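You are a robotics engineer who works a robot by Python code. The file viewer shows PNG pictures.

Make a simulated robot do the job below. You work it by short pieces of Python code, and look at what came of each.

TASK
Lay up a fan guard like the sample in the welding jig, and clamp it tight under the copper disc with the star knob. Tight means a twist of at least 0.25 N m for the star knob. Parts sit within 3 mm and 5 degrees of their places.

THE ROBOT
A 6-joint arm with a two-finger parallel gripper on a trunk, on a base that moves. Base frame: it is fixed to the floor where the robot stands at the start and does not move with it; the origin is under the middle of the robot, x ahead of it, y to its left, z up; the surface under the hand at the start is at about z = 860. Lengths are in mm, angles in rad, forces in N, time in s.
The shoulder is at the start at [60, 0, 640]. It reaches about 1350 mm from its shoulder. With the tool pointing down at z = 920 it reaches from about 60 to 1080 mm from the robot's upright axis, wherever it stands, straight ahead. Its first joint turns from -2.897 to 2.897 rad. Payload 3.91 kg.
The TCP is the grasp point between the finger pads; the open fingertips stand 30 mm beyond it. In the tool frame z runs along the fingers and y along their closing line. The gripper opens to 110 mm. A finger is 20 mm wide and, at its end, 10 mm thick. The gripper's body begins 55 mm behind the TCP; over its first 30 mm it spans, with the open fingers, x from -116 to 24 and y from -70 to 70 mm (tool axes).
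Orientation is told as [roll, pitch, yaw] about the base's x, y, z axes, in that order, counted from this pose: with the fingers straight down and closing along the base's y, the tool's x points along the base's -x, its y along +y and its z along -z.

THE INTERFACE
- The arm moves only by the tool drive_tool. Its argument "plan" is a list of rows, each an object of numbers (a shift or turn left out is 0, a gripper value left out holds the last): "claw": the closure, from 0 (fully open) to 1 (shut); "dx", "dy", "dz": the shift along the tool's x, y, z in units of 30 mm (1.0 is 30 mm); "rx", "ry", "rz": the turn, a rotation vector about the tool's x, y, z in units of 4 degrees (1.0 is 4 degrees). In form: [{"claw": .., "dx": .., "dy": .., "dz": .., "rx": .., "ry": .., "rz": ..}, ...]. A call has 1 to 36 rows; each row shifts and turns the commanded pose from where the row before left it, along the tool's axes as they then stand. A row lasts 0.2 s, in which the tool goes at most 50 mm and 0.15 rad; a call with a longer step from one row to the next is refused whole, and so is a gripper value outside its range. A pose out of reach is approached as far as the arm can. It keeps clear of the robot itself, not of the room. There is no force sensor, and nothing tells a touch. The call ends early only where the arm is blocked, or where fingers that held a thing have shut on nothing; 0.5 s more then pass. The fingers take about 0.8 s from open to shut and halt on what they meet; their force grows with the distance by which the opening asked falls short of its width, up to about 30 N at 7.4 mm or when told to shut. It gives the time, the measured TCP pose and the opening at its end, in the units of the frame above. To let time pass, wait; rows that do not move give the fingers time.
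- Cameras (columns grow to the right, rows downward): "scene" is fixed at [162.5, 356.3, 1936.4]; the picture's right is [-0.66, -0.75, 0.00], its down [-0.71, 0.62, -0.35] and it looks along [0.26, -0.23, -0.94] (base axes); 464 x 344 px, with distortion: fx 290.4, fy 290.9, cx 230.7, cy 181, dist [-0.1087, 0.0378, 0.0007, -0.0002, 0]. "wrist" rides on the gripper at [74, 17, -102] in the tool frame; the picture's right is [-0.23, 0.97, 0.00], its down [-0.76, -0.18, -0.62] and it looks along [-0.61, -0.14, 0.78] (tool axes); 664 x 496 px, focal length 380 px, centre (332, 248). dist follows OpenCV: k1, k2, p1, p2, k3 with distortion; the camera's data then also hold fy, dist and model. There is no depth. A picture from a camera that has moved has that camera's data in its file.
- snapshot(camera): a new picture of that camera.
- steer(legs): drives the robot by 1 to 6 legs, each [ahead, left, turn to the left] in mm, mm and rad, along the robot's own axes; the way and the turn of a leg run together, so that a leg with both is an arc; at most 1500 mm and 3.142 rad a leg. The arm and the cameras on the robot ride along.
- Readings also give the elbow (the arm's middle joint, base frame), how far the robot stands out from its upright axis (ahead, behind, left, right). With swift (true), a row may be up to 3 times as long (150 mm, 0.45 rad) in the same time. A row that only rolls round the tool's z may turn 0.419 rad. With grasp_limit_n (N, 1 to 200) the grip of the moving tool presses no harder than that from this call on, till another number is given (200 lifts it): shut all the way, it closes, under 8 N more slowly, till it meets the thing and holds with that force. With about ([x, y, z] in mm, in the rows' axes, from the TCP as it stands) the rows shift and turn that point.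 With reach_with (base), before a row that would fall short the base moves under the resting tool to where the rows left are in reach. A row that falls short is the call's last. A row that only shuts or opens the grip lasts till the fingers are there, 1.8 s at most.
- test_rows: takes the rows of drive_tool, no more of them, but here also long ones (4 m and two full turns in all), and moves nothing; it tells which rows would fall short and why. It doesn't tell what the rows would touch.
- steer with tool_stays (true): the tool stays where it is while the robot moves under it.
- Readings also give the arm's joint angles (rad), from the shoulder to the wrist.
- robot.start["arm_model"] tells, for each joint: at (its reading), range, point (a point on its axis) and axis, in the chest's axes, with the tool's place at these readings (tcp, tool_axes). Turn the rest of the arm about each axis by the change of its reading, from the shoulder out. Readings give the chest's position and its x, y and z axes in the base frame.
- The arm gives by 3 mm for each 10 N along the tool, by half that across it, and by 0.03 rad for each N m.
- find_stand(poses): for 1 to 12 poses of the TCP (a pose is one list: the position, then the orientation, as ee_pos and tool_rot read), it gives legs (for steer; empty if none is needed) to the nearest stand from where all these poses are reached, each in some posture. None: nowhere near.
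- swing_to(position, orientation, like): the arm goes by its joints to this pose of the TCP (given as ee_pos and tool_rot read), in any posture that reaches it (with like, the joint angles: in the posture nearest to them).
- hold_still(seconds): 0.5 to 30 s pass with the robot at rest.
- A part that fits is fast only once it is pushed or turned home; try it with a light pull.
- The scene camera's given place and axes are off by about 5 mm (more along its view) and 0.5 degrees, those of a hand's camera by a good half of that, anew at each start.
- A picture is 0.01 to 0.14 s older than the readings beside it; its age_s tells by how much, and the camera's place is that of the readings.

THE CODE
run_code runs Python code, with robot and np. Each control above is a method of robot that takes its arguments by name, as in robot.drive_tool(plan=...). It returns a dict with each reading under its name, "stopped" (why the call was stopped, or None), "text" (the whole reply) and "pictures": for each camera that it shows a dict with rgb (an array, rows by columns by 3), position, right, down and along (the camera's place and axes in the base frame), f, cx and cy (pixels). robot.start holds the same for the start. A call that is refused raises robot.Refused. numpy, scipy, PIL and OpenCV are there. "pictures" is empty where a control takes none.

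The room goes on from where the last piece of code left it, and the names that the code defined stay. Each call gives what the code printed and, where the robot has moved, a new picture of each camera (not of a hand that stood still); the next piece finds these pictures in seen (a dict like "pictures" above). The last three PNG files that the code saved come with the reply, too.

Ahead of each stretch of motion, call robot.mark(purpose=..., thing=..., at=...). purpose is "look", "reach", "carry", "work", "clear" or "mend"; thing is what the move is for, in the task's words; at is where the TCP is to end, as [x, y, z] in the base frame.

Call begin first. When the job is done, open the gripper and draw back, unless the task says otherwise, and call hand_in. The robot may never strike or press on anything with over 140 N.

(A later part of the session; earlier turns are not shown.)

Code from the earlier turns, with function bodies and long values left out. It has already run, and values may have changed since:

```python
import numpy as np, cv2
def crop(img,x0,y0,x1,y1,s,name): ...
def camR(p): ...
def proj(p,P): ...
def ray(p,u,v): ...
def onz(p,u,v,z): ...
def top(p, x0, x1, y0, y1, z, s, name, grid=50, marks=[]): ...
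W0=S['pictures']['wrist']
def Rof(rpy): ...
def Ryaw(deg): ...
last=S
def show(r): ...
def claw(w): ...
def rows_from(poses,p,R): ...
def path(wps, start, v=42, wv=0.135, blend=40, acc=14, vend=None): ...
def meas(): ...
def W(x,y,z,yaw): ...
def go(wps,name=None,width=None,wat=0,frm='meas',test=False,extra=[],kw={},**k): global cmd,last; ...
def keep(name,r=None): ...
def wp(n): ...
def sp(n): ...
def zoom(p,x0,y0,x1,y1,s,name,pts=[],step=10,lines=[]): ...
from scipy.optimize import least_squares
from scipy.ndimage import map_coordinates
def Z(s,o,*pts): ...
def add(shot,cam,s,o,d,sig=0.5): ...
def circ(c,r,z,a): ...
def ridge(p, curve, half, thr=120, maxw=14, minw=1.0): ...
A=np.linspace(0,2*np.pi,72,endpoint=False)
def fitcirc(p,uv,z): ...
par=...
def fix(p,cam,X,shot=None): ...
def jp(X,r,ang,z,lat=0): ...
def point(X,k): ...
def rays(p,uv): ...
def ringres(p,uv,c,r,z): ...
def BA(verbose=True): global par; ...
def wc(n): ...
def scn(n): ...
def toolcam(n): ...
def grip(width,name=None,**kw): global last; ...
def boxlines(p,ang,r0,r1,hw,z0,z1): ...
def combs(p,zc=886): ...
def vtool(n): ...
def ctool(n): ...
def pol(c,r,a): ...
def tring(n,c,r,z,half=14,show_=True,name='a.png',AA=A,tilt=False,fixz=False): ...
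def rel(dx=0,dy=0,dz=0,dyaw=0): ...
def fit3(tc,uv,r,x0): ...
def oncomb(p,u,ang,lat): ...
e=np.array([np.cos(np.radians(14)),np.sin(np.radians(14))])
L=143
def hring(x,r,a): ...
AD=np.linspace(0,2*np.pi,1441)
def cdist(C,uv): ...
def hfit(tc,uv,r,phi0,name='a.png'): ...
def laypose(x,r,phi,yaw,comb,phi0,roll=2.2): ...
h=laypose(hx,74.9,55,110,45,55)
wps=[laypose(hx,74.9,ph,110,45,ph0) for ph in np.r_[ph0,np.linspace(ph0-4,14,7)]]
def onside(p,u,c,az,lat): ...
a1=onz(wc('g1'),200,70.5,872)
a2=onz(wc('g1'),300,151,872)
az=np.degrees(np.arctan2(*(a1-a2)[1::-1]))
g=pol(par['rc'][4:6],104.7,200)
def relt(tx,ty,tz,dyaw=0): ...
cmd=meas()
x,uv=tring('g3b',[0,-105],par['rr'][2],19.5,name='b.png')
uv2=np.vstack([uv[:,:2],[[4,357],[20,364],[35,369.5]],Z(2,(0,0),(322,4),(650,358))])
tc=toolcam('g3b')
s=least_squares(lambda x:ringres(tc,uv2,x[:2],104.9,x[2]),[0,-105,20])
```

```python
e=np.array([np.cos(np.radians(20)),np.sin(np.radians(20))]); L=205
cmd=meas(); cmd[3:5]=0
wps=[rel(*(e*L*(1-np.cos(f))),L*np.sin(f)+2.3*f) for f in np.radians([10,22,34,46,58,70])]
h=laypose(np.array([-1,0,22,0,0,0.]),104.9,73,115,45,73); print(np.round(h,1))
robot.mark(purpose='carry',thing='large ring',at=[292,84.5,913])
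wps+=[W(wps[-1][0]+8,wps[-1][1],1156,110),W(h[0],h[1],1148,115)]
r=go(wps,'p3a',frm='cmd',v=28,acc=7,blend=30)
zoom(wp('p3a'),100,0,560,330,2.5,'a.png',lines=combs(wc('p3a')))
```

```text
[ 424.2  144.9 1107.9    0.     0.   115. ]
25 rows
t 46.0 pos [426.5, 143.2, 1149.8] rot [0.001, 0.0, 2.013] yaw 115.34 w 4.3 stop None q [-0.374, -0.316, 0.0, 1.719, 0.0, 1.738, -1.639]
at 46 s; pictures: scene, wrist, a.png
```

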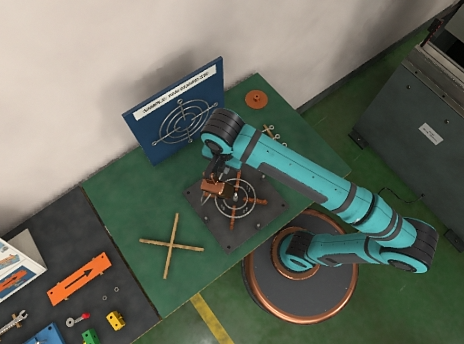

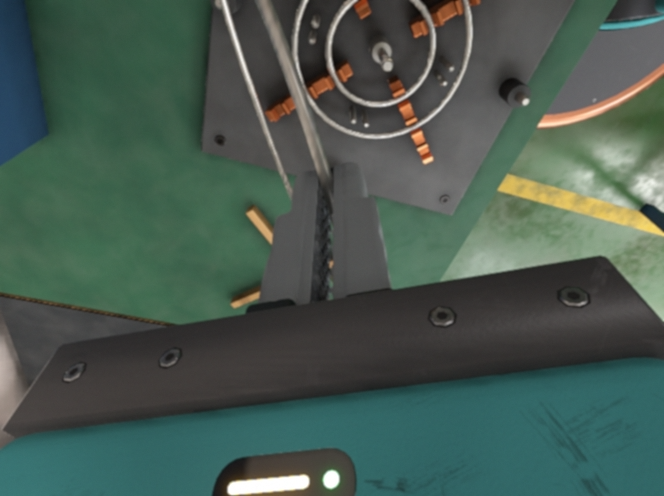

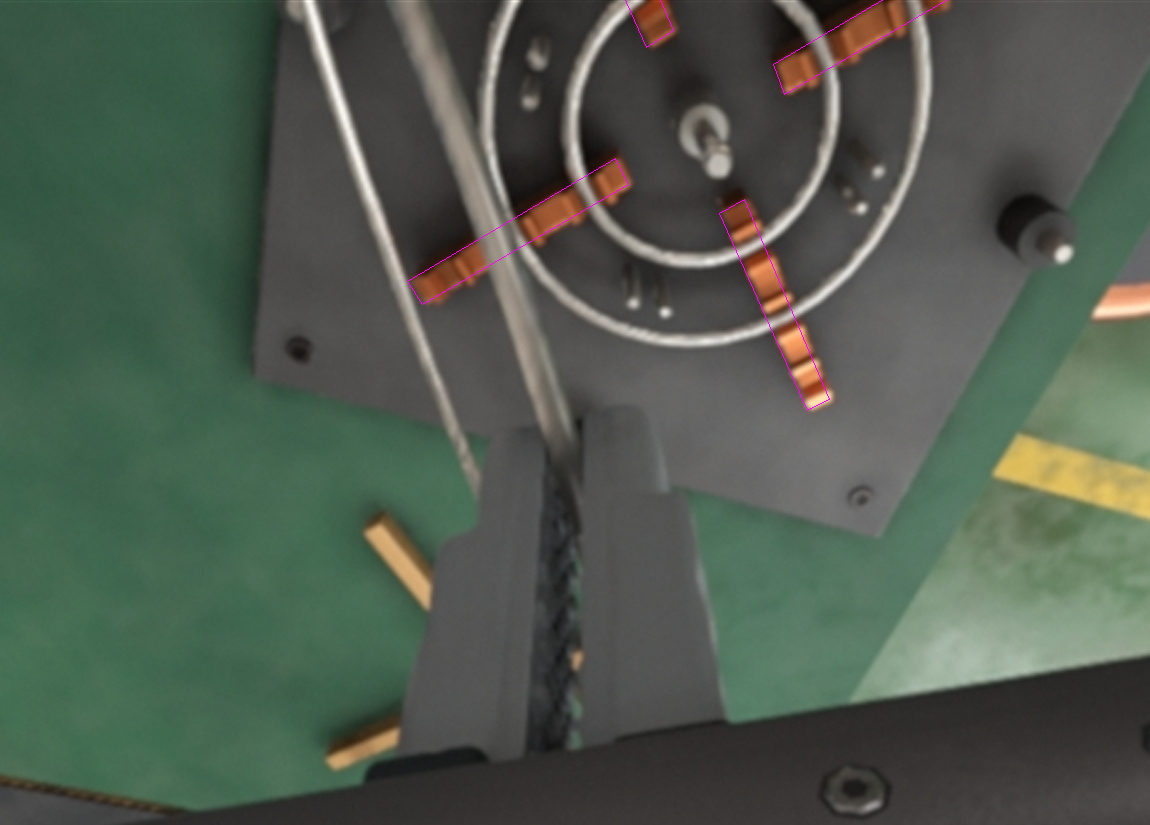

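```python
add('p3a','wrist',2.5,(100,0),{('post',2):(1063,253),('stud',):(718,165),('collar',):(704,130),('pin',0,-1):(537,60),('pin',0,1):(530,100),('pin',2,1):(878,171),('pin',2,-1):(860,208),('pin',1,-1):(633,303),('pin',1,1):(665,312),('screw',0):(299,349),('screw',1):(861,496)})
BA(False); print(vtool('p3a').round(2),cmd,par['jig'],par['seat'],par['wt'],par['wr'])
uv=np.array(Z(2.5,(100,0),(562,442),(538,370),(514,300),(481,200),(446,100),(414,15),(316,30),(341,110),(373,200),(397,265),(421,335),(445,400),(468,462)))
def hfit(tc,uv,r,phi0,name='a.png',pz=(22,1.5),px=(-1,1.5)):
    f=lambda x:np.r_[cdist(proj(tc,hring(x,r,AD)),uv)/.6,(x[0]-px[0])/px[1],(x[1]-.3)/.5,(x[2]-pz[0])/pz[1],x[4]/.06,x[5]/.03]
    s=least_squares(f,[0,0,23,np.radians(phi0),0,0],x_scale=[1,1,1,.01,.01,.01],loss='soft_l1'); x=s.x
    P=hring(x,r,AD); sd=np.sqrt(np.diag(np.linalg.inv(s.jac.T@s.jac)))
    print('pinch',x[:3].round(2),'phi,beta,gamma',np.degrees(x[3:]).round(2),'+-',np.degrees(sd[3:]).round(2),'rms',np.std(s.fun).round(2),'centre',P[:-1].mean(0).round(1),'far',P[720].round(1))
    if name: zoom(tc,0,0,664,360,2,name,pts=uv[:,:2],lines=[proj(tc,P[::10])])
    return x
hx=hfit(toolcam('p3a'),uv,104.9,75); ph0=np.degrees(hx[3])
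v=vtool('p3a'); Pw=hring(hx,104.9,AD)@Rof(np.radians(v[3:])).T+v[:3]
zoom(sp('p3a'),180,140,290,250,8,'b.png',pts=proj(scn('p3a'),Pw[::40]))
print(np.round([laypose(hx,104.9,ph,115,45,ph0,2.5) for ph in np.r_[ph0,np.linspace(ph0-4,12,9)]],1))
```

```text
[ 425.35  142.31 1148.65    0.08   -0.15  115.33] [ 424.21125716  144.93635019 1148.            0.            0.          115.        ] [386.69695859 128.58417781  -4.08375334] [890.00725628] [ 2.46546787  1.01340726 -1.36856566] [-0.00408562  0.0099778   0.0003859 ]
pinch [-0.81 -0.34 21.12] phi,beta,gamma [70.95  0.94  0.57] +- [0.11 1.54 0.51] rms 0.78 centre [  1.2 -34.6 120.3] far [  3.1 -68.8 219.4]
[[ 415.9  144.5 1105.1    0.     0.   115. ]
 [ 403.8  138.9 1100.1    0.     0.   115. ]
 [ 383.8  129.6 1089.4    0.     0.   115. ]
 [ 365.2  120.9 1076.     0.     0.   115. ]
 [ 348.2  112.9 1060.3    0.     0.   115. ]
 [ 333.   105.6 1042.5    0.     0.   115. ]
 [ 320.    99.4 1022.7    0.     0.   115. ]
 [ 309.2   94.1 1001.4    0.     0.   115. ]
 [ 300.8   89.9  978.7    0.     0.   115. ]
 [ 295.    86.8  955.1    0.     0.   115. ]]
at 46 s; pictures: a.png, b.png
```

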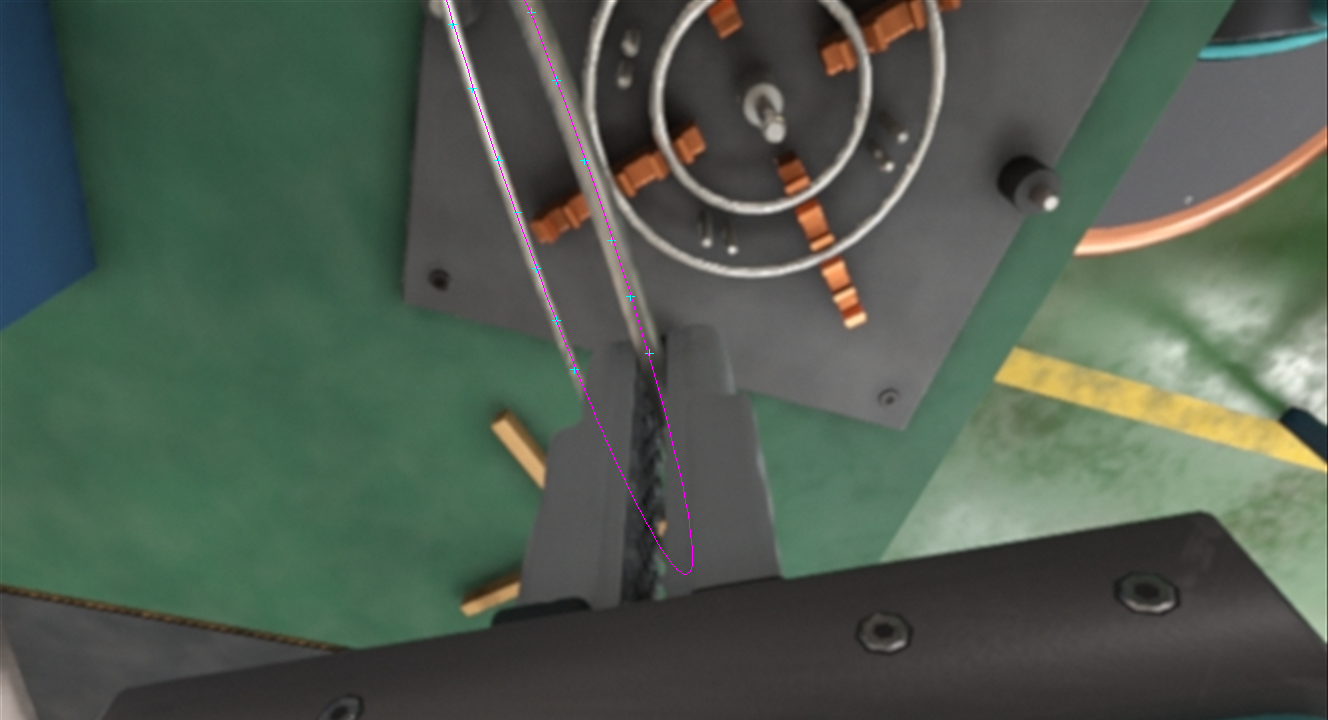

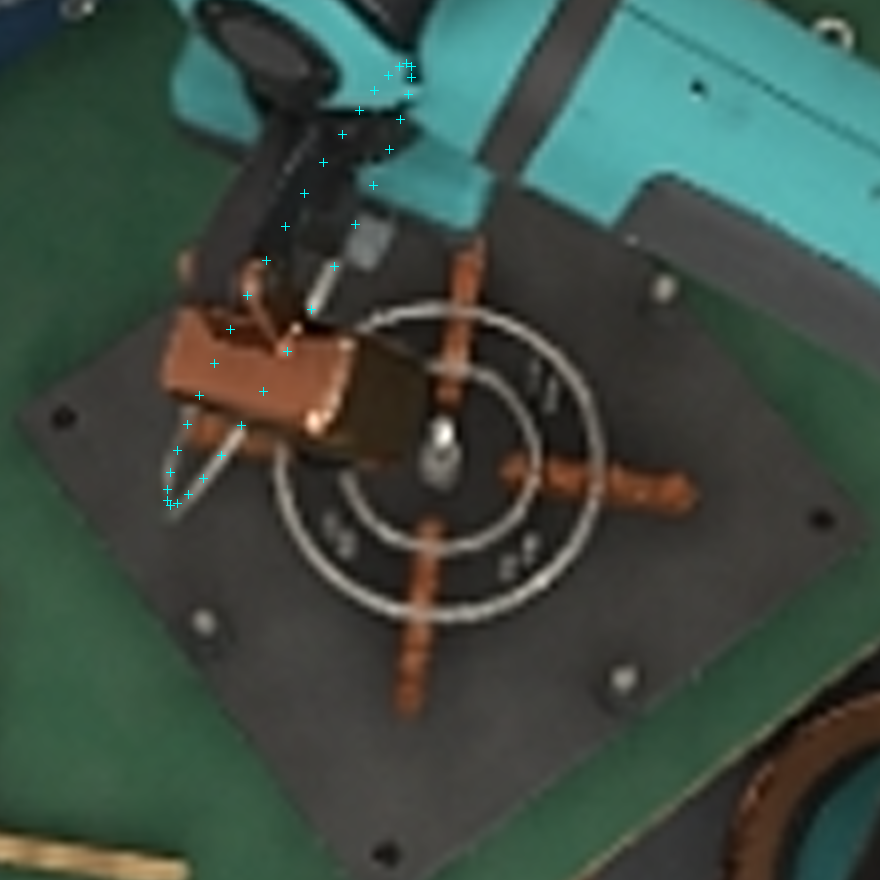

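```python
suv=np.array(Z(8,(180,140),(171,518),(169,470),(200,486),(230,444),(322,288)))
tc=toolcam('p3a'); sc_=scn('p3a'); Rv=Rof(np.radians(v[3:]))
def f(x):
    P=hring(x,104.9,AD)
    C=proj(sc_,P@Rv.T+v[:3])
    return np.r_[cdist(proj(tc,P),uv)/.6,cdist(C,suv[1:])/.4,(C[:,1].max()-suv[0,1])/.5,(x[0]+1)/1.5,(x[1]-.3)/.5,(x[2]-22)/1.5,x[4]/.03,x[5]/.03]
s=least_squares(f,hx,x_scale=[1,1,1,.01,.01,.01],loss='soft_l1'); hx=s.x; ph0=np.degrees(hx[3]); print(hx[:3],np.degrees(hx[3:]))
wps=[laypose(hx,104.9,ph,115,45,ph0,2.5) for ph in np.r_[ph0,np.linspace(ph0-4,12,9)]]
a=list(wps[0]); a[2]+=18
print(np.round(wps,1))
cmd=v.copy()
r=go([a,wps[0]],'p3b',frm='cmd',v=13,acc=5,vend=3,blend=8)
zoom(wp('p3b'),220,40,420,200,6,'a.png',lines=combs(wc('p3b'))+[proj(tc,hring(hx,104.9,AD[::10]))])
```

```text
[-1.14641528 -0.28784053 21.57818416] [70.91346824 -0.46131667  0.18402932]
[[ 417.9  140.2 1105.2    0.     0.   115. ]
 [ 405.7  134.6 1100.1    0.     0.   115. ]
 [ 385.7  125.5 1089.4    0.     0.   115. ]
 [ 367.   116.9 1076.     0.     0.   115. ]
 [ 349.9  109.2 1060.3    0.     0.   115. ]
 [ 334.6  102.3 1042.4    0.     0.   115. ]
 [ 321.4   96.3 1022.6    0.     0.   115. ]
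 [ 310.4   91.4 1001.3    0.     0.   115. ]
 [ 301.8   87.7  978.6    0.     0.   115. ]
 [ 295.8   85.1  955.     0.     0.   115. ]]
7 rows
t 47.7 pos [417.5, 141.3, 1106.6] rot [0.0, -0.001, 2.002] yaw 114.71 w 4.3 stop None q [-0.377, -0.346, 0.0, 1.819, 0.0, 1.669, -1.627]
at 48 s; pictures: scene, wrist, a.png
```

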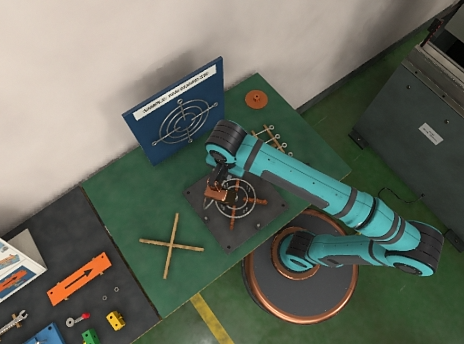

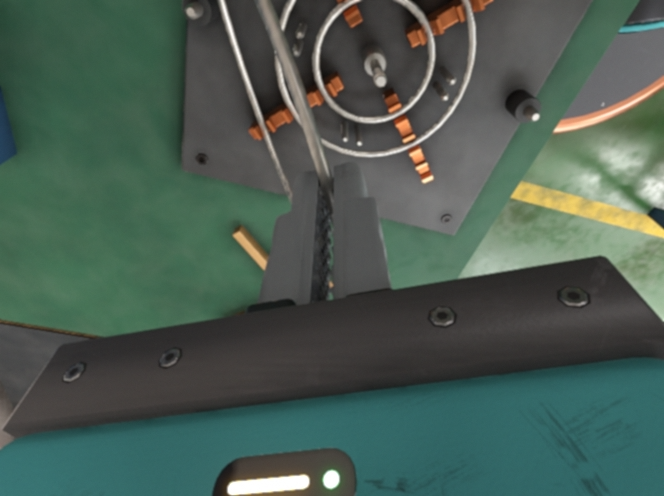

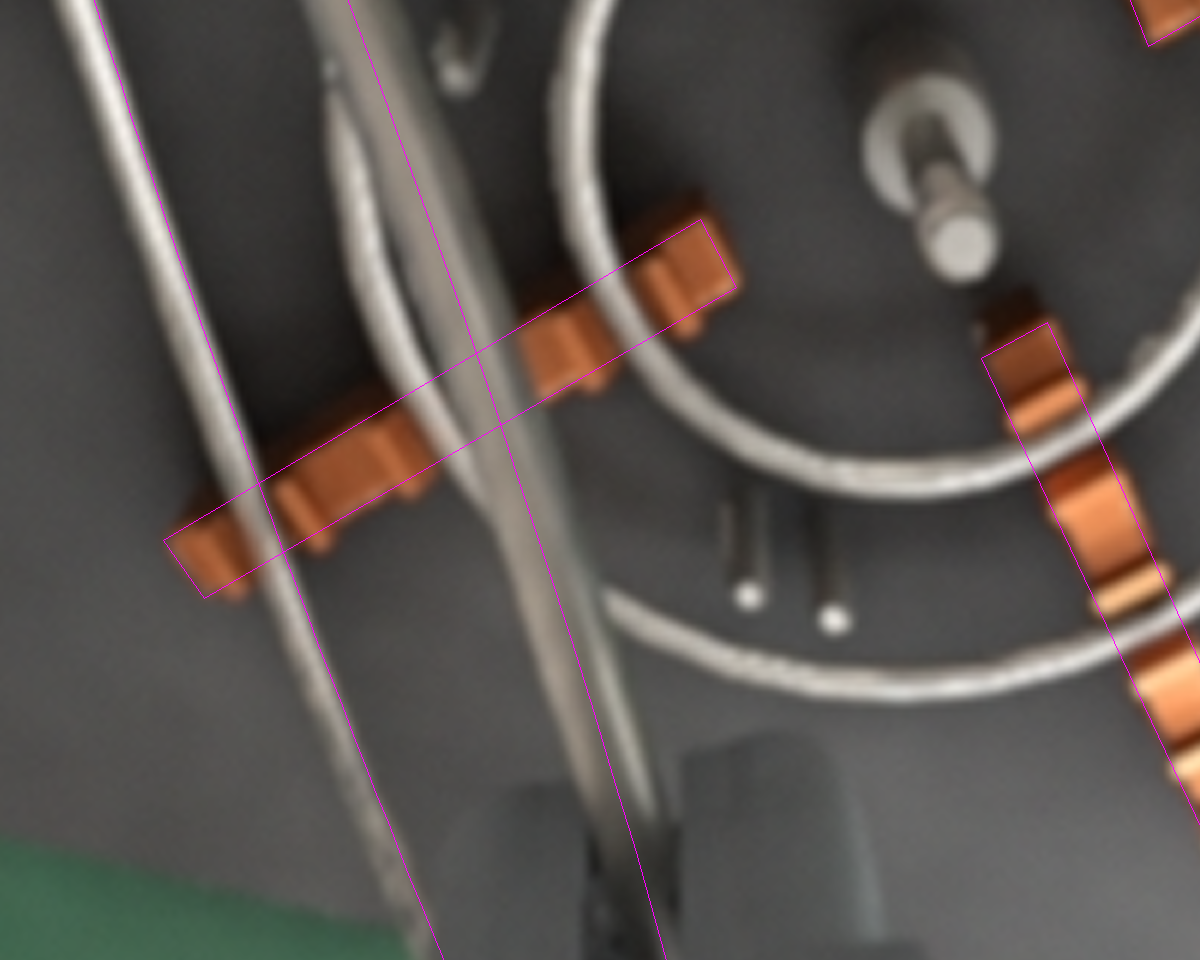

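```python
r=go(wps[1:],'p3c',frm='cmd',v=15,acc=4,blend=6)
y=hx.copy(); y[3]=np.radians(12); y[2]+=2.5
zoom(wp('p3c'),0,0,664,360,2,'a.png',lines=[proj(toolcam('p3c'),hring(y,104.9,AD[::10]))])
zoom(sp('p3c'),180,140,290,250,8,'b.png')
```

```text
18 rows
t 51.7 pos [295.5, 87.1, 954.0] rot [-0.003, 0.0, 2.002] yaw 114.71 w 4.3 stop None q [-0.351, -0.607, 0.0, 2.251, 0.002, 1.494, -1.653]
at 52 s; pictures: scene, wrist, a.png, b.png
```

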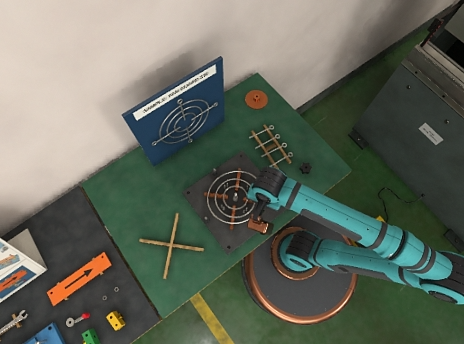

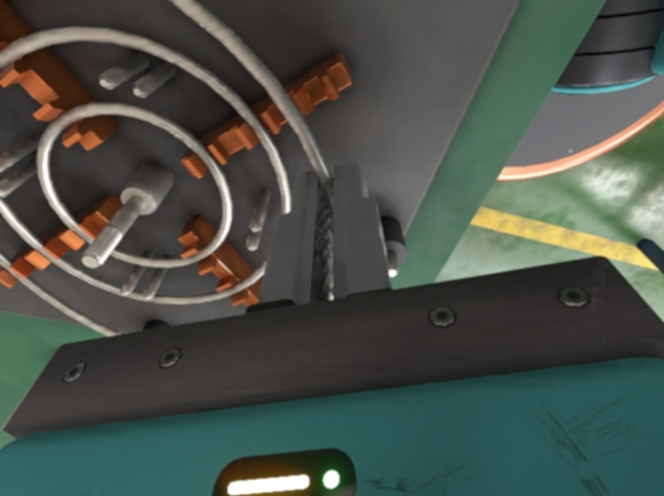

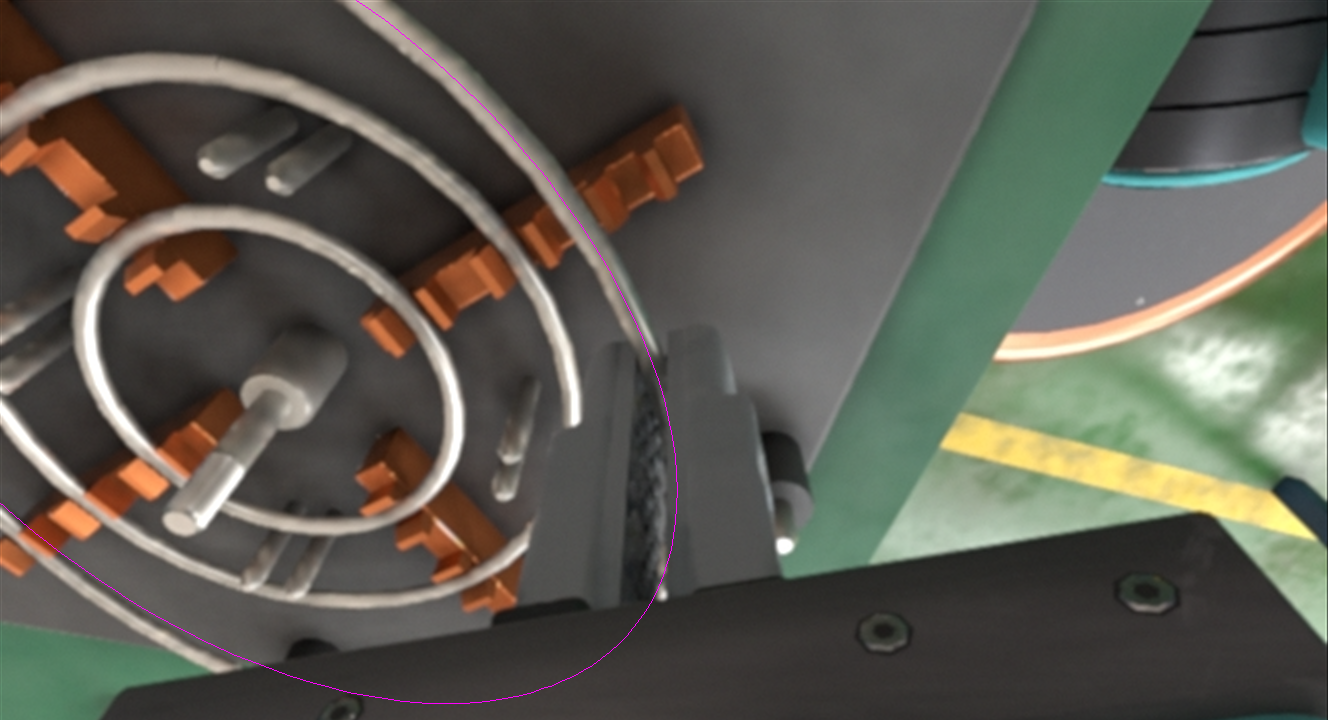

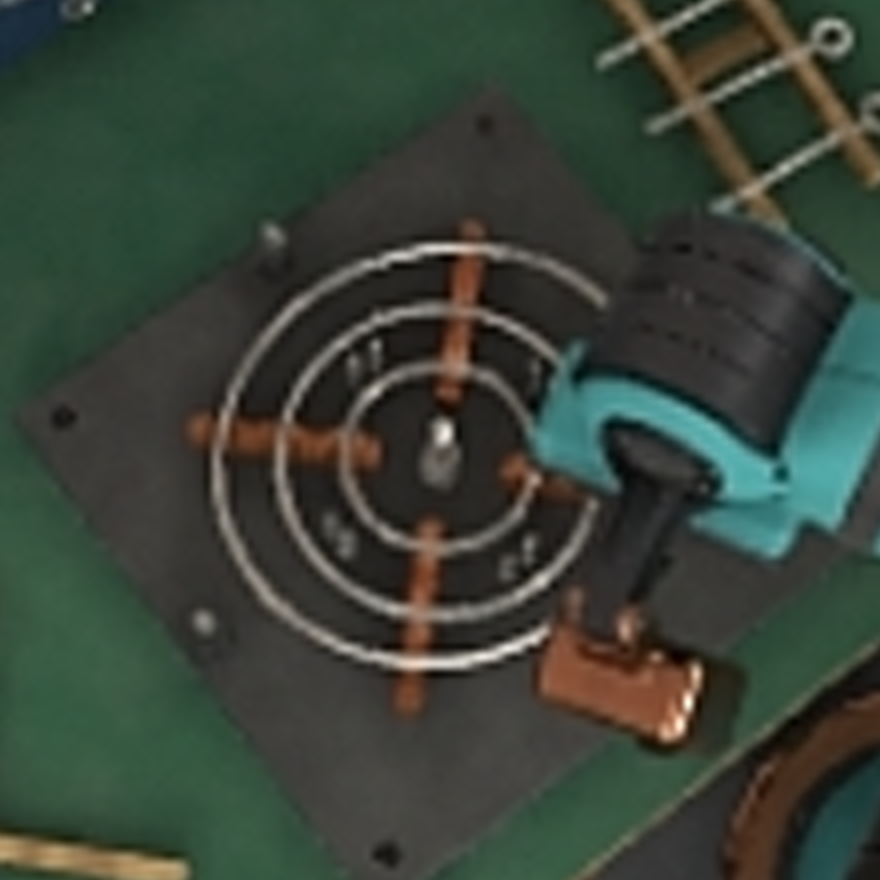

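```python
add('p3c','wrist',2,(0,0),{('post',2):(785,545),('stud',):(181,522),('collar',):(276,402),('pin',3,1):(207,163),('pin',3,-1):(274,183),('pin',2,1):(509,457),('pin',2,-1):(503,495)})
add('p3c','scene',8,(180,140),{('screw',3):(484,123),('screw',0):(63,418),('screw',1):(386,853),('post',0):(270,236),('post',1):(204,622),('stud',):(443,434)},0.4)
BA(False); v=vtool('p3c'); print(v.round(2),cmd,par['jig'],par['seat'],par['wt'],par['wr'])
uv=np.array(Z(2,(0,0),(648,350),(620,288),(585,232),(545,172),(490,112),(430,57),(375,8),(8,522),(70,578),(140,624),(220,662)))
suv=np.array(Z(8,(180,140),(600,298),(530,259),(430,248),(340,274),(260,342),(216,460),(236,553),(310,636),(380,661),(470,662),(535,639)))
tc=toolcam('p3c'); sc_=scn('p3c'); Rv=Rof(np.radians(v[3:]))
def f(x):
    P=hring(x,104.9,AD); C=proj(sc_,P@Rv.T+v[:3])
    return np.r_[cdist(proj(tc,P),uv)/.8,cdist(C,suv)/.3,(x[0]+1)/1.5,(x[1]-.3)/.5,(x[2]-24)/1.5,x[4]/.06,x[5]/.03]
s=least_squares(f,y,x_scale=[1,1,1,.01,.01,.01],loss='soft_l1'); hx2=s.x; print(hx2[:3],np.degrees(hx2[3:]),s.fun.round(1))
Pw=hring(hx2,104.9,AD)@Rv.T+v[:3]
d=Pw[:,:2]-par['jig'][:2]; az=np.degrees(np.arctan2(d[:,1],d[:,0]))
for k in range(4):
    i=np.abs((az-(par['jig'][2]+45+90*k)+180)%360-180).argmin(); print(k,np.linalg.norm(d[i]).round(1),Pw[i,2].round(1))
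y=hx2.copy(); y[4]=0
fin=laypose(y,104.9,0,115,45,12); print(np.round(fin,1))
```

```text
[295.18  86.15 952.39  -0.19  -0.12 114.72] [295.81171419  85.11047678 955.02491897   0.           0.         115.        ] [386.74379231 128.63363781  -4.05716948] [890.14973921] [ 2.43229635  0.95513996 -1.22791074] [-0.00381543  0.00972283  0.00065668]
[-1.00818568  0.15969918 22.95203342] [11.42702948 -1.75195966 -0.03822326] [ 0.6  0.1  1.  -0.9  0.1  0.8 -1.8  1.8 -1.3 -1.3  0.6 -1.  -0.3  0.1 -0.1  0.3  0.2  0.4 -1.  -0.4 -0.8 -0.3 -0.  -0.3 -0.7 -0.5 -0. ]
0 105.4 890.1
1 105.4 918.5
2 101.0 927.7
3 103.6 900.3
[292.4  83.3 911.6   0.    0.  115. ]
at 52 s; pictures: none, as the robot has not moved
```

```python
cmd=v.copy()
r=go([W(293.0,83.5,932,115),W(292.4,83.3,911.8,115)],frm='cmd',v=12,acc=6,vend=4,blend=8)
robot.mark(purpose='clear',thing='large ring',at=[292,83,975])
grip(15,'p3d')
zoom(wp('p3d'),0,0,664,360,2,'a.png',lines=[proj(wc('p3d'),circ(par['jig'],rr,888,AD[::10])) for rr in (44.9,74.9,104.9)]+combs(wc('p3d')))
top(scn('p3d'),260,600,-240,-20,874,3.5,'b.png',grid=20);
```

```text
6 rows
t 53.3 pos [291.0, 83.2, 913.7] rot [-0.002, 0.007, 2.012] yaw 115.28 w 4.3 stop None q [-0.353, -0.613, 0.0, 2.327, -0.007, 1.426, -1.66]
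t 54.7 pos [292.4, 82.2, 914.1] rot [-0.001, 0.006, 2.014] yaw 115.39 w 15.2 stop None q [-0.347, -0.613, 0.0, 2.325, -0.005, 1.426, -1.663]
at 55 s; pictures: scene, wrist, a.png, b.png
```

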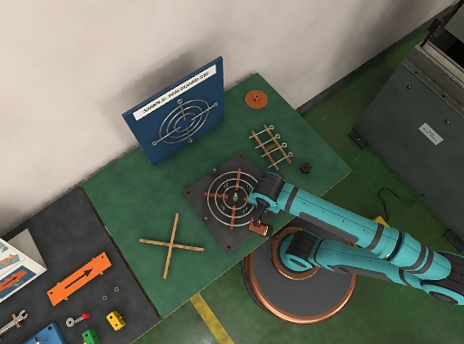

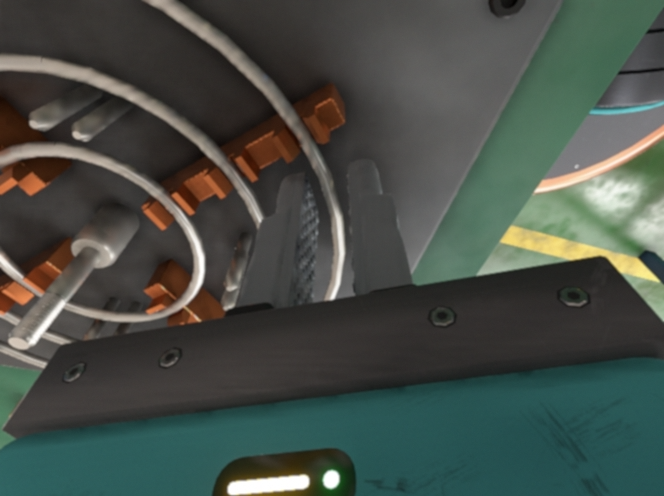

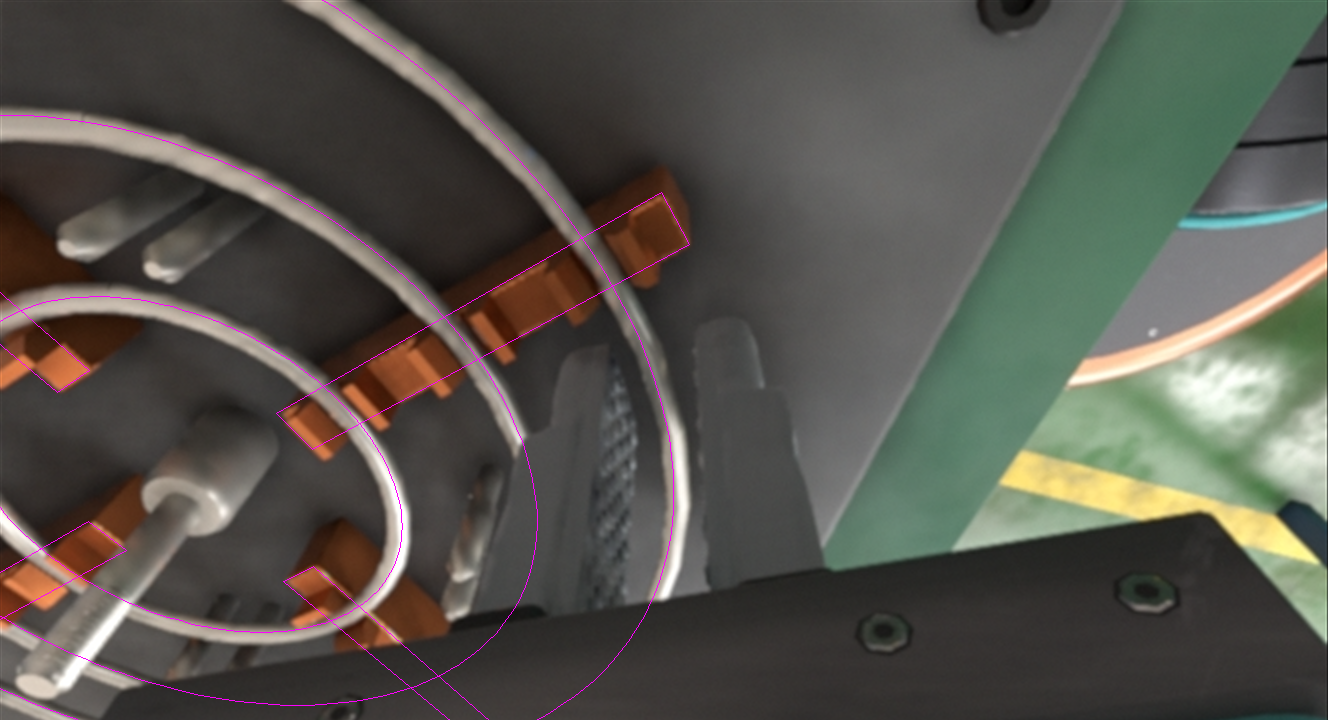

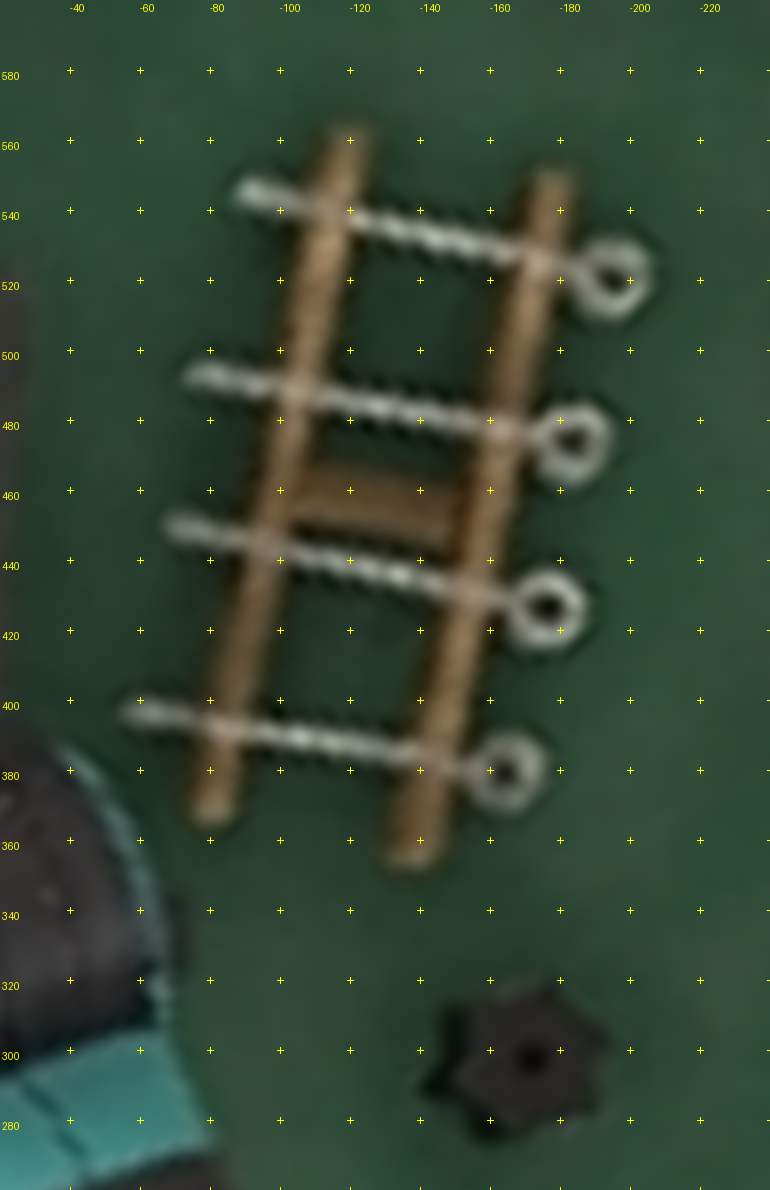

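```python
SP=dict(A=(379.5,-164.5,81),B=(426.5,-176.5,78),C=(474,-183.5,80),D=(520.5,-195,76.6))
g=pol(SP['A'],45.7,SP['A'][2])
robot.mark(purpose='reach',thing='first spoke',at=[*g,899])
r=go([W(292.4,83,968,115),W(*g,968,81),W(*g,928,81)],'sA',width=18,wat=0.4,blend=25,vend=9)
zoom(wp('sA'),0,0,664,360,2,'a.png')
```

```text
11 rows
t 58.1 pos [385.6, -118.6, 928.0] rot [0.007, 0.001, 1.414] yaw 81.02 w 18.2 stop None q [0.347, -0.417, 0.0, 2.196, -0.003, 1.368, -1.761]
at 58 s; pictures: scene, wrist, a.png
```

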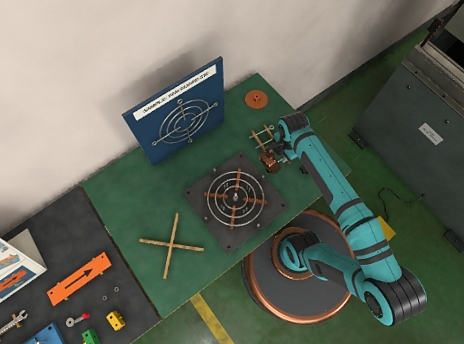

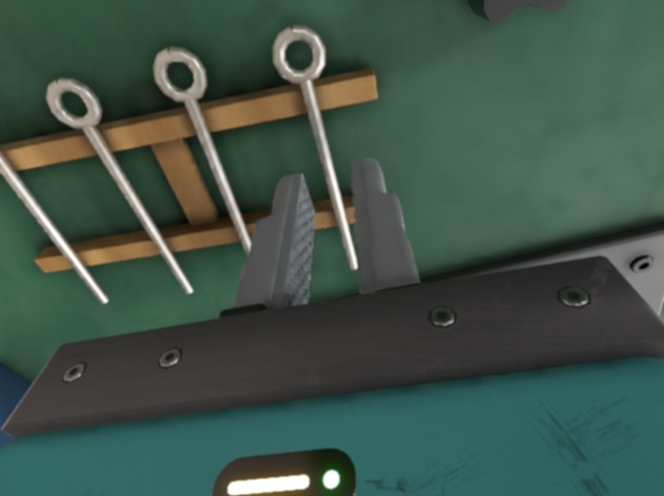

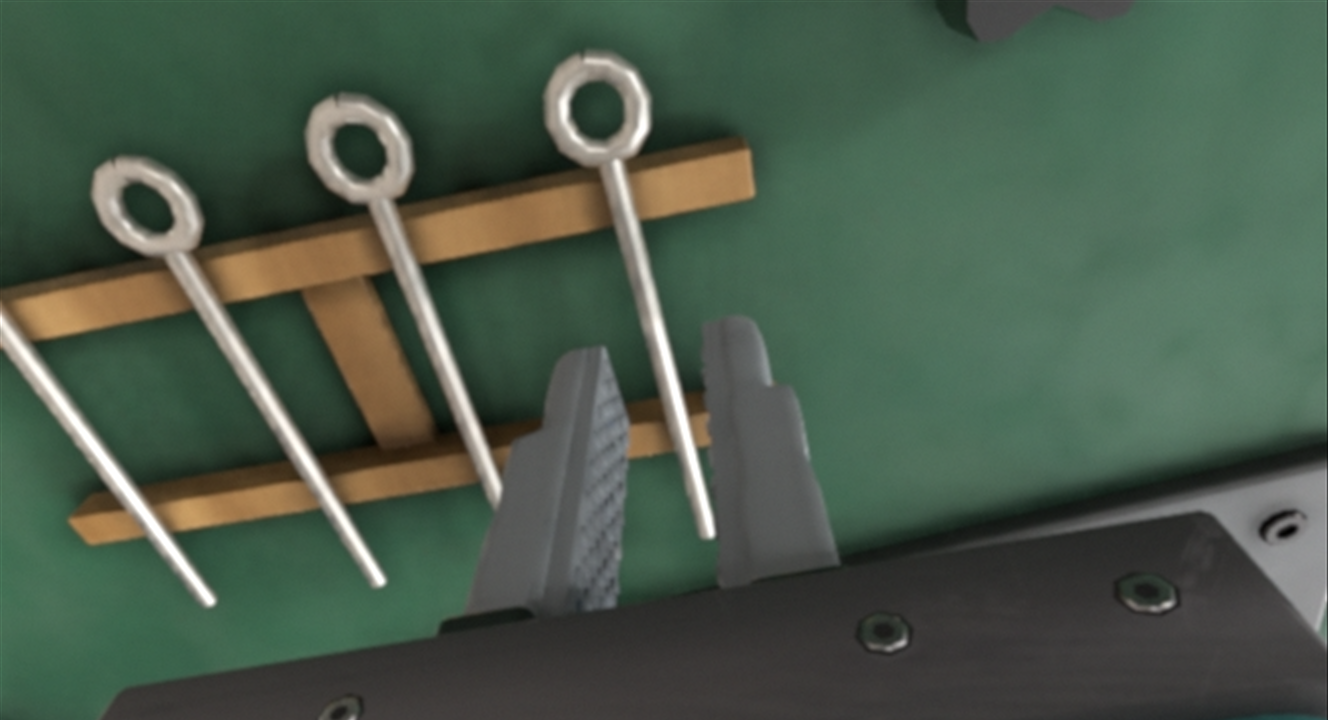

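```python
zoom(W0,400,0,550,70,8,'a.png')
zoom(W0,340,105,445,205,9,'b.png')
def tri(*ob):
    Am=np.zeros((3,3));b=np.zeros(3)
    for p,u in ob:
        d=ray(p,*u); M=np.eye(3)-np.outer(d,d); Am+=M; b+=M@p['position']
    P=np.linalg.solve(Am,b); return P.round(1),[(proj(p,P)-u).round(1) for p,u in ob]
print(tri((wc('start'),(529,19)),(wc('sA'),(104.5,301.5))))
for z in (872,876,880):
    print(z,[onz(wc('sA'),*u,z)[:2].round(1) for u in Z(2,(0,0),(597,110),(359,149),(148,208),(708,535),(379,583),(209,603))])
    print('  ',[onz(scn('start'),*proj(scn('start'),[*SP[k][:2],874]),z)[:2].round(1) for k in 'ABC'])
```

```text
(array([548.9, -87.4, 870.9]), [array([ 1.7, -0.7]), array([-1.9, -2. ])])
872 [array([ 380.8, -163.9]), array([ 427.3, -175.6]), array([ 474.7, -182.8]), array([398.9, -54.5]), array([495.2, -73.8]), array([547.8, -86.3])]
   [array([ 379.9, -165.5]), array([ 427. , -177.5]), array([ 474.6, -184.5])]
876 [array([ 380.2, -164.5]), array([ 425.6, -175.9]), array([ 471.8, -182.9]), array([397.8, -57.8]), array([491.8, -76.7]), array([543.1, -88.9])]
   [array([ 379.1, -163.5]), array([ 426. , -175.5]), array([ 473.4, -182.5])]
880 [array([ 379.6, -165.1]), array([ 423.8, -176.2]), array([ 468.8, -183. ]), array([396.8, -61.1]), array([488.3, -79.5]), array([538.3, -91.4])]
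   [array([ 378.3, -161.6]), array([ 425. , -173.5]), array([ 472.2, -180.5])]
at 58 s; pictures: a.png, b.png
```

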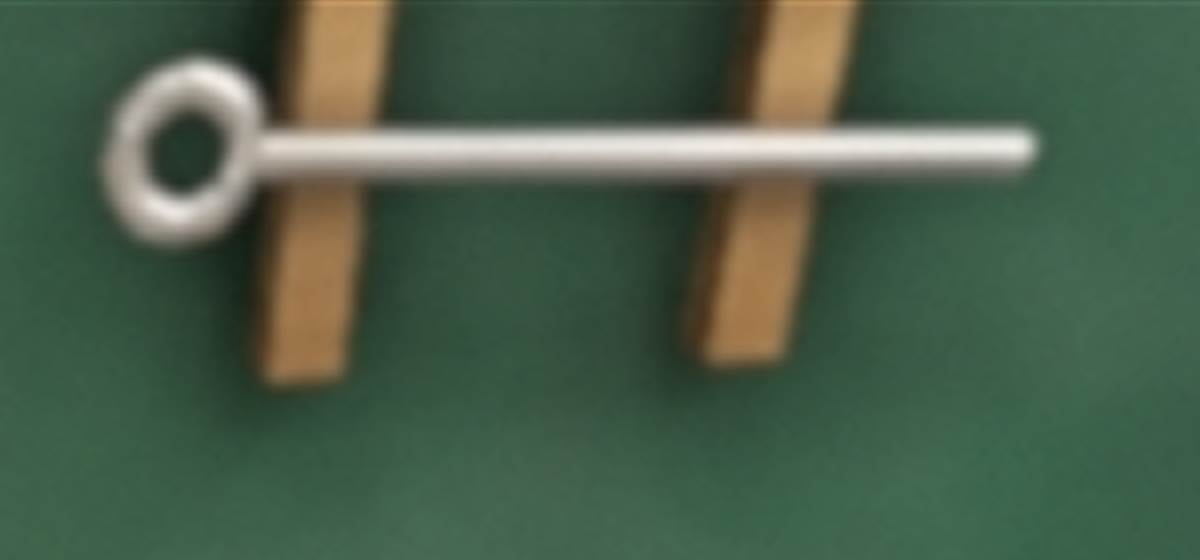

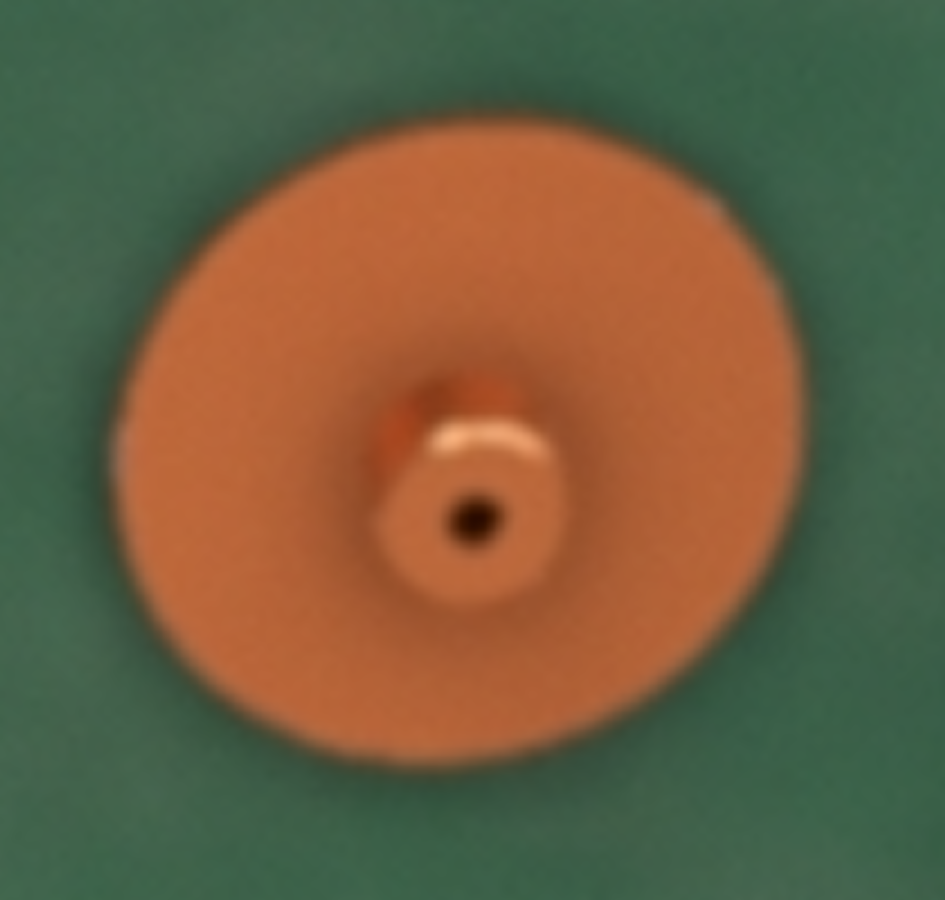

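```python
def eyefit(tc,c,z,half=12):
    c=np.array([c[0],c[1],8.2])
    for it in range(3):
        uv=ridge(tc,proj(tc,circ(c,c[2],z,A)),half,maxw=22,minw=5); c,e=fitcirc(tc,uv,z)
    return c,e,uv
def shaftfit(tc,c,ang,z,s0=14,s1=105):
    for it in range(2):
        s=np.linspace(s0,s1,40); P=np.c_[c[0]-s*np.cos(ang),c[1]-s*np.sin(ang),np.full(40,z)]
        uv=ridge(tc,proj(tc,P),13,maxw=18,minw=4); Q=np.array([onz(tc,u,v,z) for u,v in uv[:,:2]])
        ang=least_squares(lambda a:(Q[:,1]-c[1])*np.cos(a[0])-(Q[:,0]-c[0])*np.sin(a[0]),[ang],loss='soft_l1',f_scale=.2).x[0]
    return ang,uv
def findeye(tc,z,c0=(45.7,0),R=7):
    g=np.asarray(tc['rgb']).astype(float)[...,2]; best=None
    for dx in np.arange(-R,R+.1,1):
        for dy in np.arange(-R,R+.1,1):
            uv=proj(tc,circ([c0[0]+dx,c0[1]+dy],8.2,z,A)); sc=np.minimum(map_coordinates(g,[uv[:,1],uv[:,0]],order=1),160).mean()
            if best is None or sc>best[0]: best=(sc,c0[0]+dx,c0[1]+dy)
    return best[1:]
def spoke(n,z,name='a.png',s1=105):
    tc=toolcam(n); c,e,uv=eyefit(tc,findeye(tc,z),z,half=11 if z>40 else 13); ang,u2=shaftfit(tc,c,0,z,s1=s1)
    print('eye',c.round(2),'rms',round(e,2),len(uv),'shaft angle',np.degrees(ang).round(2),len(u2))
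    tip=[c[0]-110*np.cos(ang),c[1]-110*np.sin(ang),z]
    if name: zoom(tc,200,0,460,310,3,name,pts=np.vstack([uv[:,:2],u2[:,:2],proj(tc,[tip])]))
    return c,ang
v=vtool('sA'); zt=v[2]-873.7; print(v.round(2),zt)
c,ang=spoke('sA',zt,'b.png')
def tograsp(c,ang,zt,name):
    global cmd
    cmd=meas()
    tx=c[0]-45.7*np.cos(ang); ty=c[1]-45.7*np.sin(ang)
    tgt=cmd[:3]+Rof(np.radians(cmd[3:]))@np.array([tx,ty,zt])+[0,0,24.5]; yaw=cmd[5]-np.degrees(ang)
    return go([W(*(tgt+[0,0,12]),yaw),W(*tgt,yaw)],name,frm='cmd',acc=8,vend=5,blend=8)
r=tograsp(c,ang,zt,'sA2')
c2,ang2=spoke('sA2',24.5)
```

```text
[ 385.9  -118.33  927.84    0.43    0.03   80.95] 54.13694680036326
Traceback (most recent call last):
  File "code34", line 27, in <module>
    c,ang=spoke('sA',zt,'b.png')
          ~~~~~^^^^^^^^^^^^^^^^^
  File "code34", line 21, in spoke
    tc=toolcam(n); c,e,uv=eyefit(tc,findeye(tc,z),z,half=11 if z>40 else 13); ang,u2=shaftfit(tc,c,0,z,s1=s1)
                          ~~~~~~^^^^^^^^^^^^^^^^^^^^^^^^^^^^^^^^^^^^^^^^^^^^
  File "code34", line 5, in eyefit
    uv=ridge(tc,proj(tc,circ(c,c[2],z,A)),half,maxw=22,minw=5); c,e=fitcirc(tc,uv,z)
                                                                    ~~~~~~~^^^^^^^^^
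  File "code7", line 3, in fitcirc
    P=np.array([onz(p,u,v,z) for u,v in uv[:,:2]])
                                        ~~^^^^^^
IndexError: too many indices for array: array is 1-dimensional, but 2 were indexed
at 58 s; pictures: none, as the robot has not moved
```

```python
tc=toolcam('sA'); print(findeye(tc,zt), onz(tc,298.5,55,zt), A[:3])
print(np.asarray(tc['rgb'])[55,268:330:2,2])
```

```text
(np.float64(45.7), np.float64(-1.0)) [46.08938846 -2.36888255 54.1369468 ] [0.         0.08726646 0.17453293]
[ 42  41  73 117 143 151 213 251 167  54  37  41  42  46  50  52  51  52  50  49  49  49  90 136 137 141 198 234 155  66  52]
at 58 s; pictures: none, as the robot has not moved
```

```python
def eyefit(tc,c,z,lv=None):
    g=np.asarray(tc['rgb']).astype(float)[...,2]; c=np.array(c[:2],float); s=np.arange(2,14,.05)
    for it in range(3):
        I=[];O=[]
        for a in A:
            P=np.c_[c[0]+s*np.cos(a),c[1]+s*np.sin(a),np.full(len(s),z)]; uv=proj(tc,P); pr=map_coordinates(g,[uv[:,1],uv[:,0]],order=1)
            k=np.where(pr>(lv or 85))[0]
            if len(k)==0: continue
            if k[0]>0: I.append(P[k[0],:2])
            if k[-1]<len(s)-1 and np.cos(a)>-.9: O.append(P[k[-1],:2])
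        I=np.array(I);O=np.array(O)
        sol=least_squares(lambda x:np.r_[np.linalg.norm(I-x[:2],axis=1)-x[2],np.linalg.norm(O-x[:2],axis=1)-x[3]],[*c,6,10],loss='soft_l1',f_scale=.15); c=sol.x[:2]
    B=np.vstack([I,O])
    return np.r_[c,sol.x[2:].mean(),sol.x[2:]],np.std(sol.fun),proj(tc,np.c_[B,np.full(len(B),z)])[::3]
def spoke(n,z,name='a.png',s1=105,lv=None):
    tc=toolcam(n); c,e,uv=eyefit(tc,findeye(tc,z),z,lv); ang,u2=shaftfit(tc,c,0,z,s1=s1)
    print('eye',c.round(2),'rms',round(e,2),len(uv),'shaft angle',np.degrees(ang).round(2),len(u2))
    tip=[c[0]-110*np.cos(ang),c[1]-110*np.sin(ang),z]
    if name: zoom(tc,200,0,460,310,3,name,pts=np.vstack([uv[:,:2],u2[:,:2],proj(tc,[tip])]))
    return c,ang
c,ang=spoke('sA',zt,'b.png')
assert abs(c[0]-46.1)<1 and abs(c[1]+2.4)<1 and abs(ang)<.04
r=tograsp(c,ang,zt,'sA2')
c2,ang2=spoke('sA2',24.5)
```

```text
eye [45.91 -2.26  7.71  5.29 10.13] rms 0.15 45 shaft angle -0.03 34
Traceback (most recent call last):
  File "code36", line 24, in <module>
    r=tograsp(c,ang,zt,'sA2')
      ^^^^^^^
NameError: name 'tograsp' is not defined
at 58 s; pictures: b.png
```

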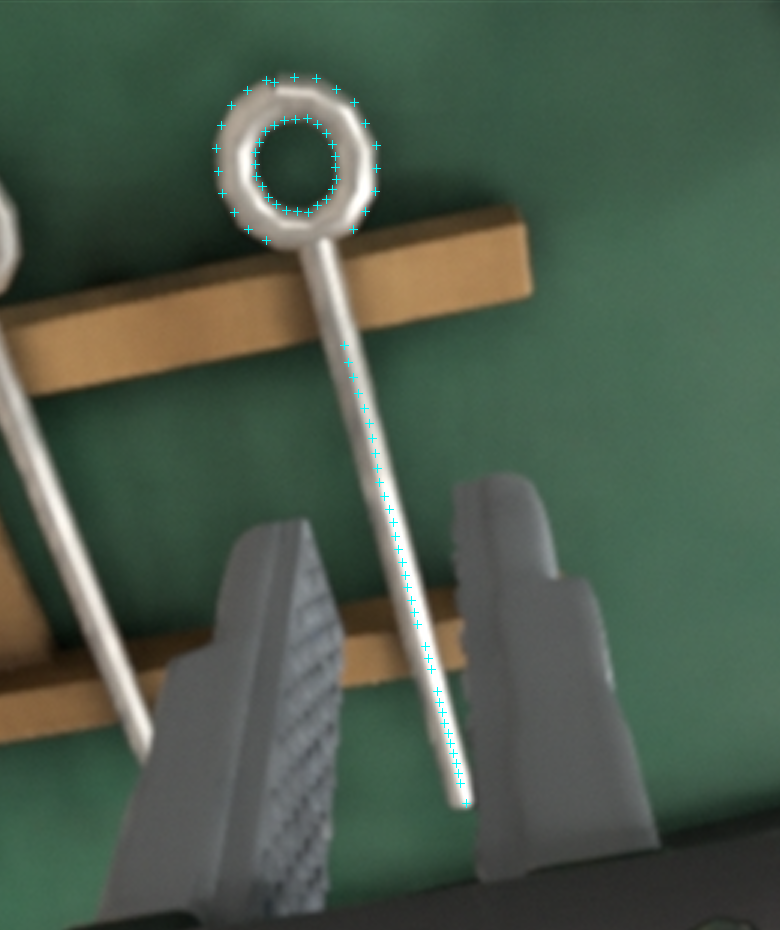

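```python
def shaftfit(tc,c,ang,z,s0=28,s1=105):
    g=np.asarray(tc['rgb']).astype(float)[...,2]; t=np.arange(-5,5,.05)
    for lim in (45,70,s1):
        Q=[]
        for s in np.linspace(s0,min(lim,s1),30):
            P=np.c_[np.full(len(t),c[0]-s*np.cos(ang)),c[1]-s*np.sin(ang)+t,np.full(len(t),z)]; uv=proj(tc,P); pr=map_coordinates(g,[uv[:,1],uv[:,0]],order=1)
            k=np.where(pr>90)[0]
            if len(k) and 3<t[k[-1]]-t[k[0]]<5.5: Q.append((P[k[0]]+P[k[-1]])/2)
        Q=np.array(Q)
        if len(Q)<3: return ang,np.zeros((0,2))
        ang=least_squares(lambda a:(Q[:,1]-c[1])*np.cos(a[0])-(Q[:,0]-c[0])*np.sin(a[0]),[ang],loss='soft_l1',f_scale=.2).x[0]
    return ang,proj(tc,Q)
def tograsp(c,ang,zt,name):
    global cmd
    cmd=meas()
    tx=c[0]-45.7*np.cos(ang); ty=c[1]-45.7*np.sin(ang)
    tgt=cmd[:3]+Rof(np.radians(cmd[3:]))@np.array([tx,ty,zt])+[0,0,24.5]; yaw=cmd[5]-np.degrees(ang)
    return go([W(*(tgt+[0,0,12]),yaw),W(*tgt,yaw)],name,frm='cmd',acc=8,vend=5,blend=8)
c,ang=spoke('sA',zt,None)
r=tograsp(c,ang,zt,'sA2')
c2,ang2=spoke('sA2',24.5,'b.png')
zs=24.5+(c[2]/c2[2]-1)*(24.5-toolcam('sA')['position'][2]); print('z by eye size',zs)
assert 22<zs<26.5 and abs(c2[1])<2.5
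grip(0,'sA3')
c3,_=spoke('sA3',zs,s1=34)
```

```text
eye [45.91 -2.26  7.71  5.29 10.13] rms 0.15 45 shaft angle 0.18 26
5 rows
t 59.4 pos [388.1, -120.1, 897.9] rot [-0.004, 0.001, 1.405] yaw 80.50 w 18.2 stop None q [0.353, -0.408, 0.0, 2.243, 0.002, 1.304, -1.758]
eye [45.37 -0.23  7.63  5.26 10.  ] rms 0.16 45 shaft angle -0.27 27
z by eye size 25.743724094165838
t 60.1 pos [388.5, -120.3, 898.0] rot [-0.004, 0.001, 1.405] yaw 80.50 w 3.4 stop None q [0.353, -0.408, 0.0, 2.243, 0.002, 1.304, -1.758]
eye [45.12 -0.23  7.71  5.26 10.16] rms 0.15 45 shaft angle -1.63 16
at 60 s; pictures: scene, wrist, b.png, a.png
```

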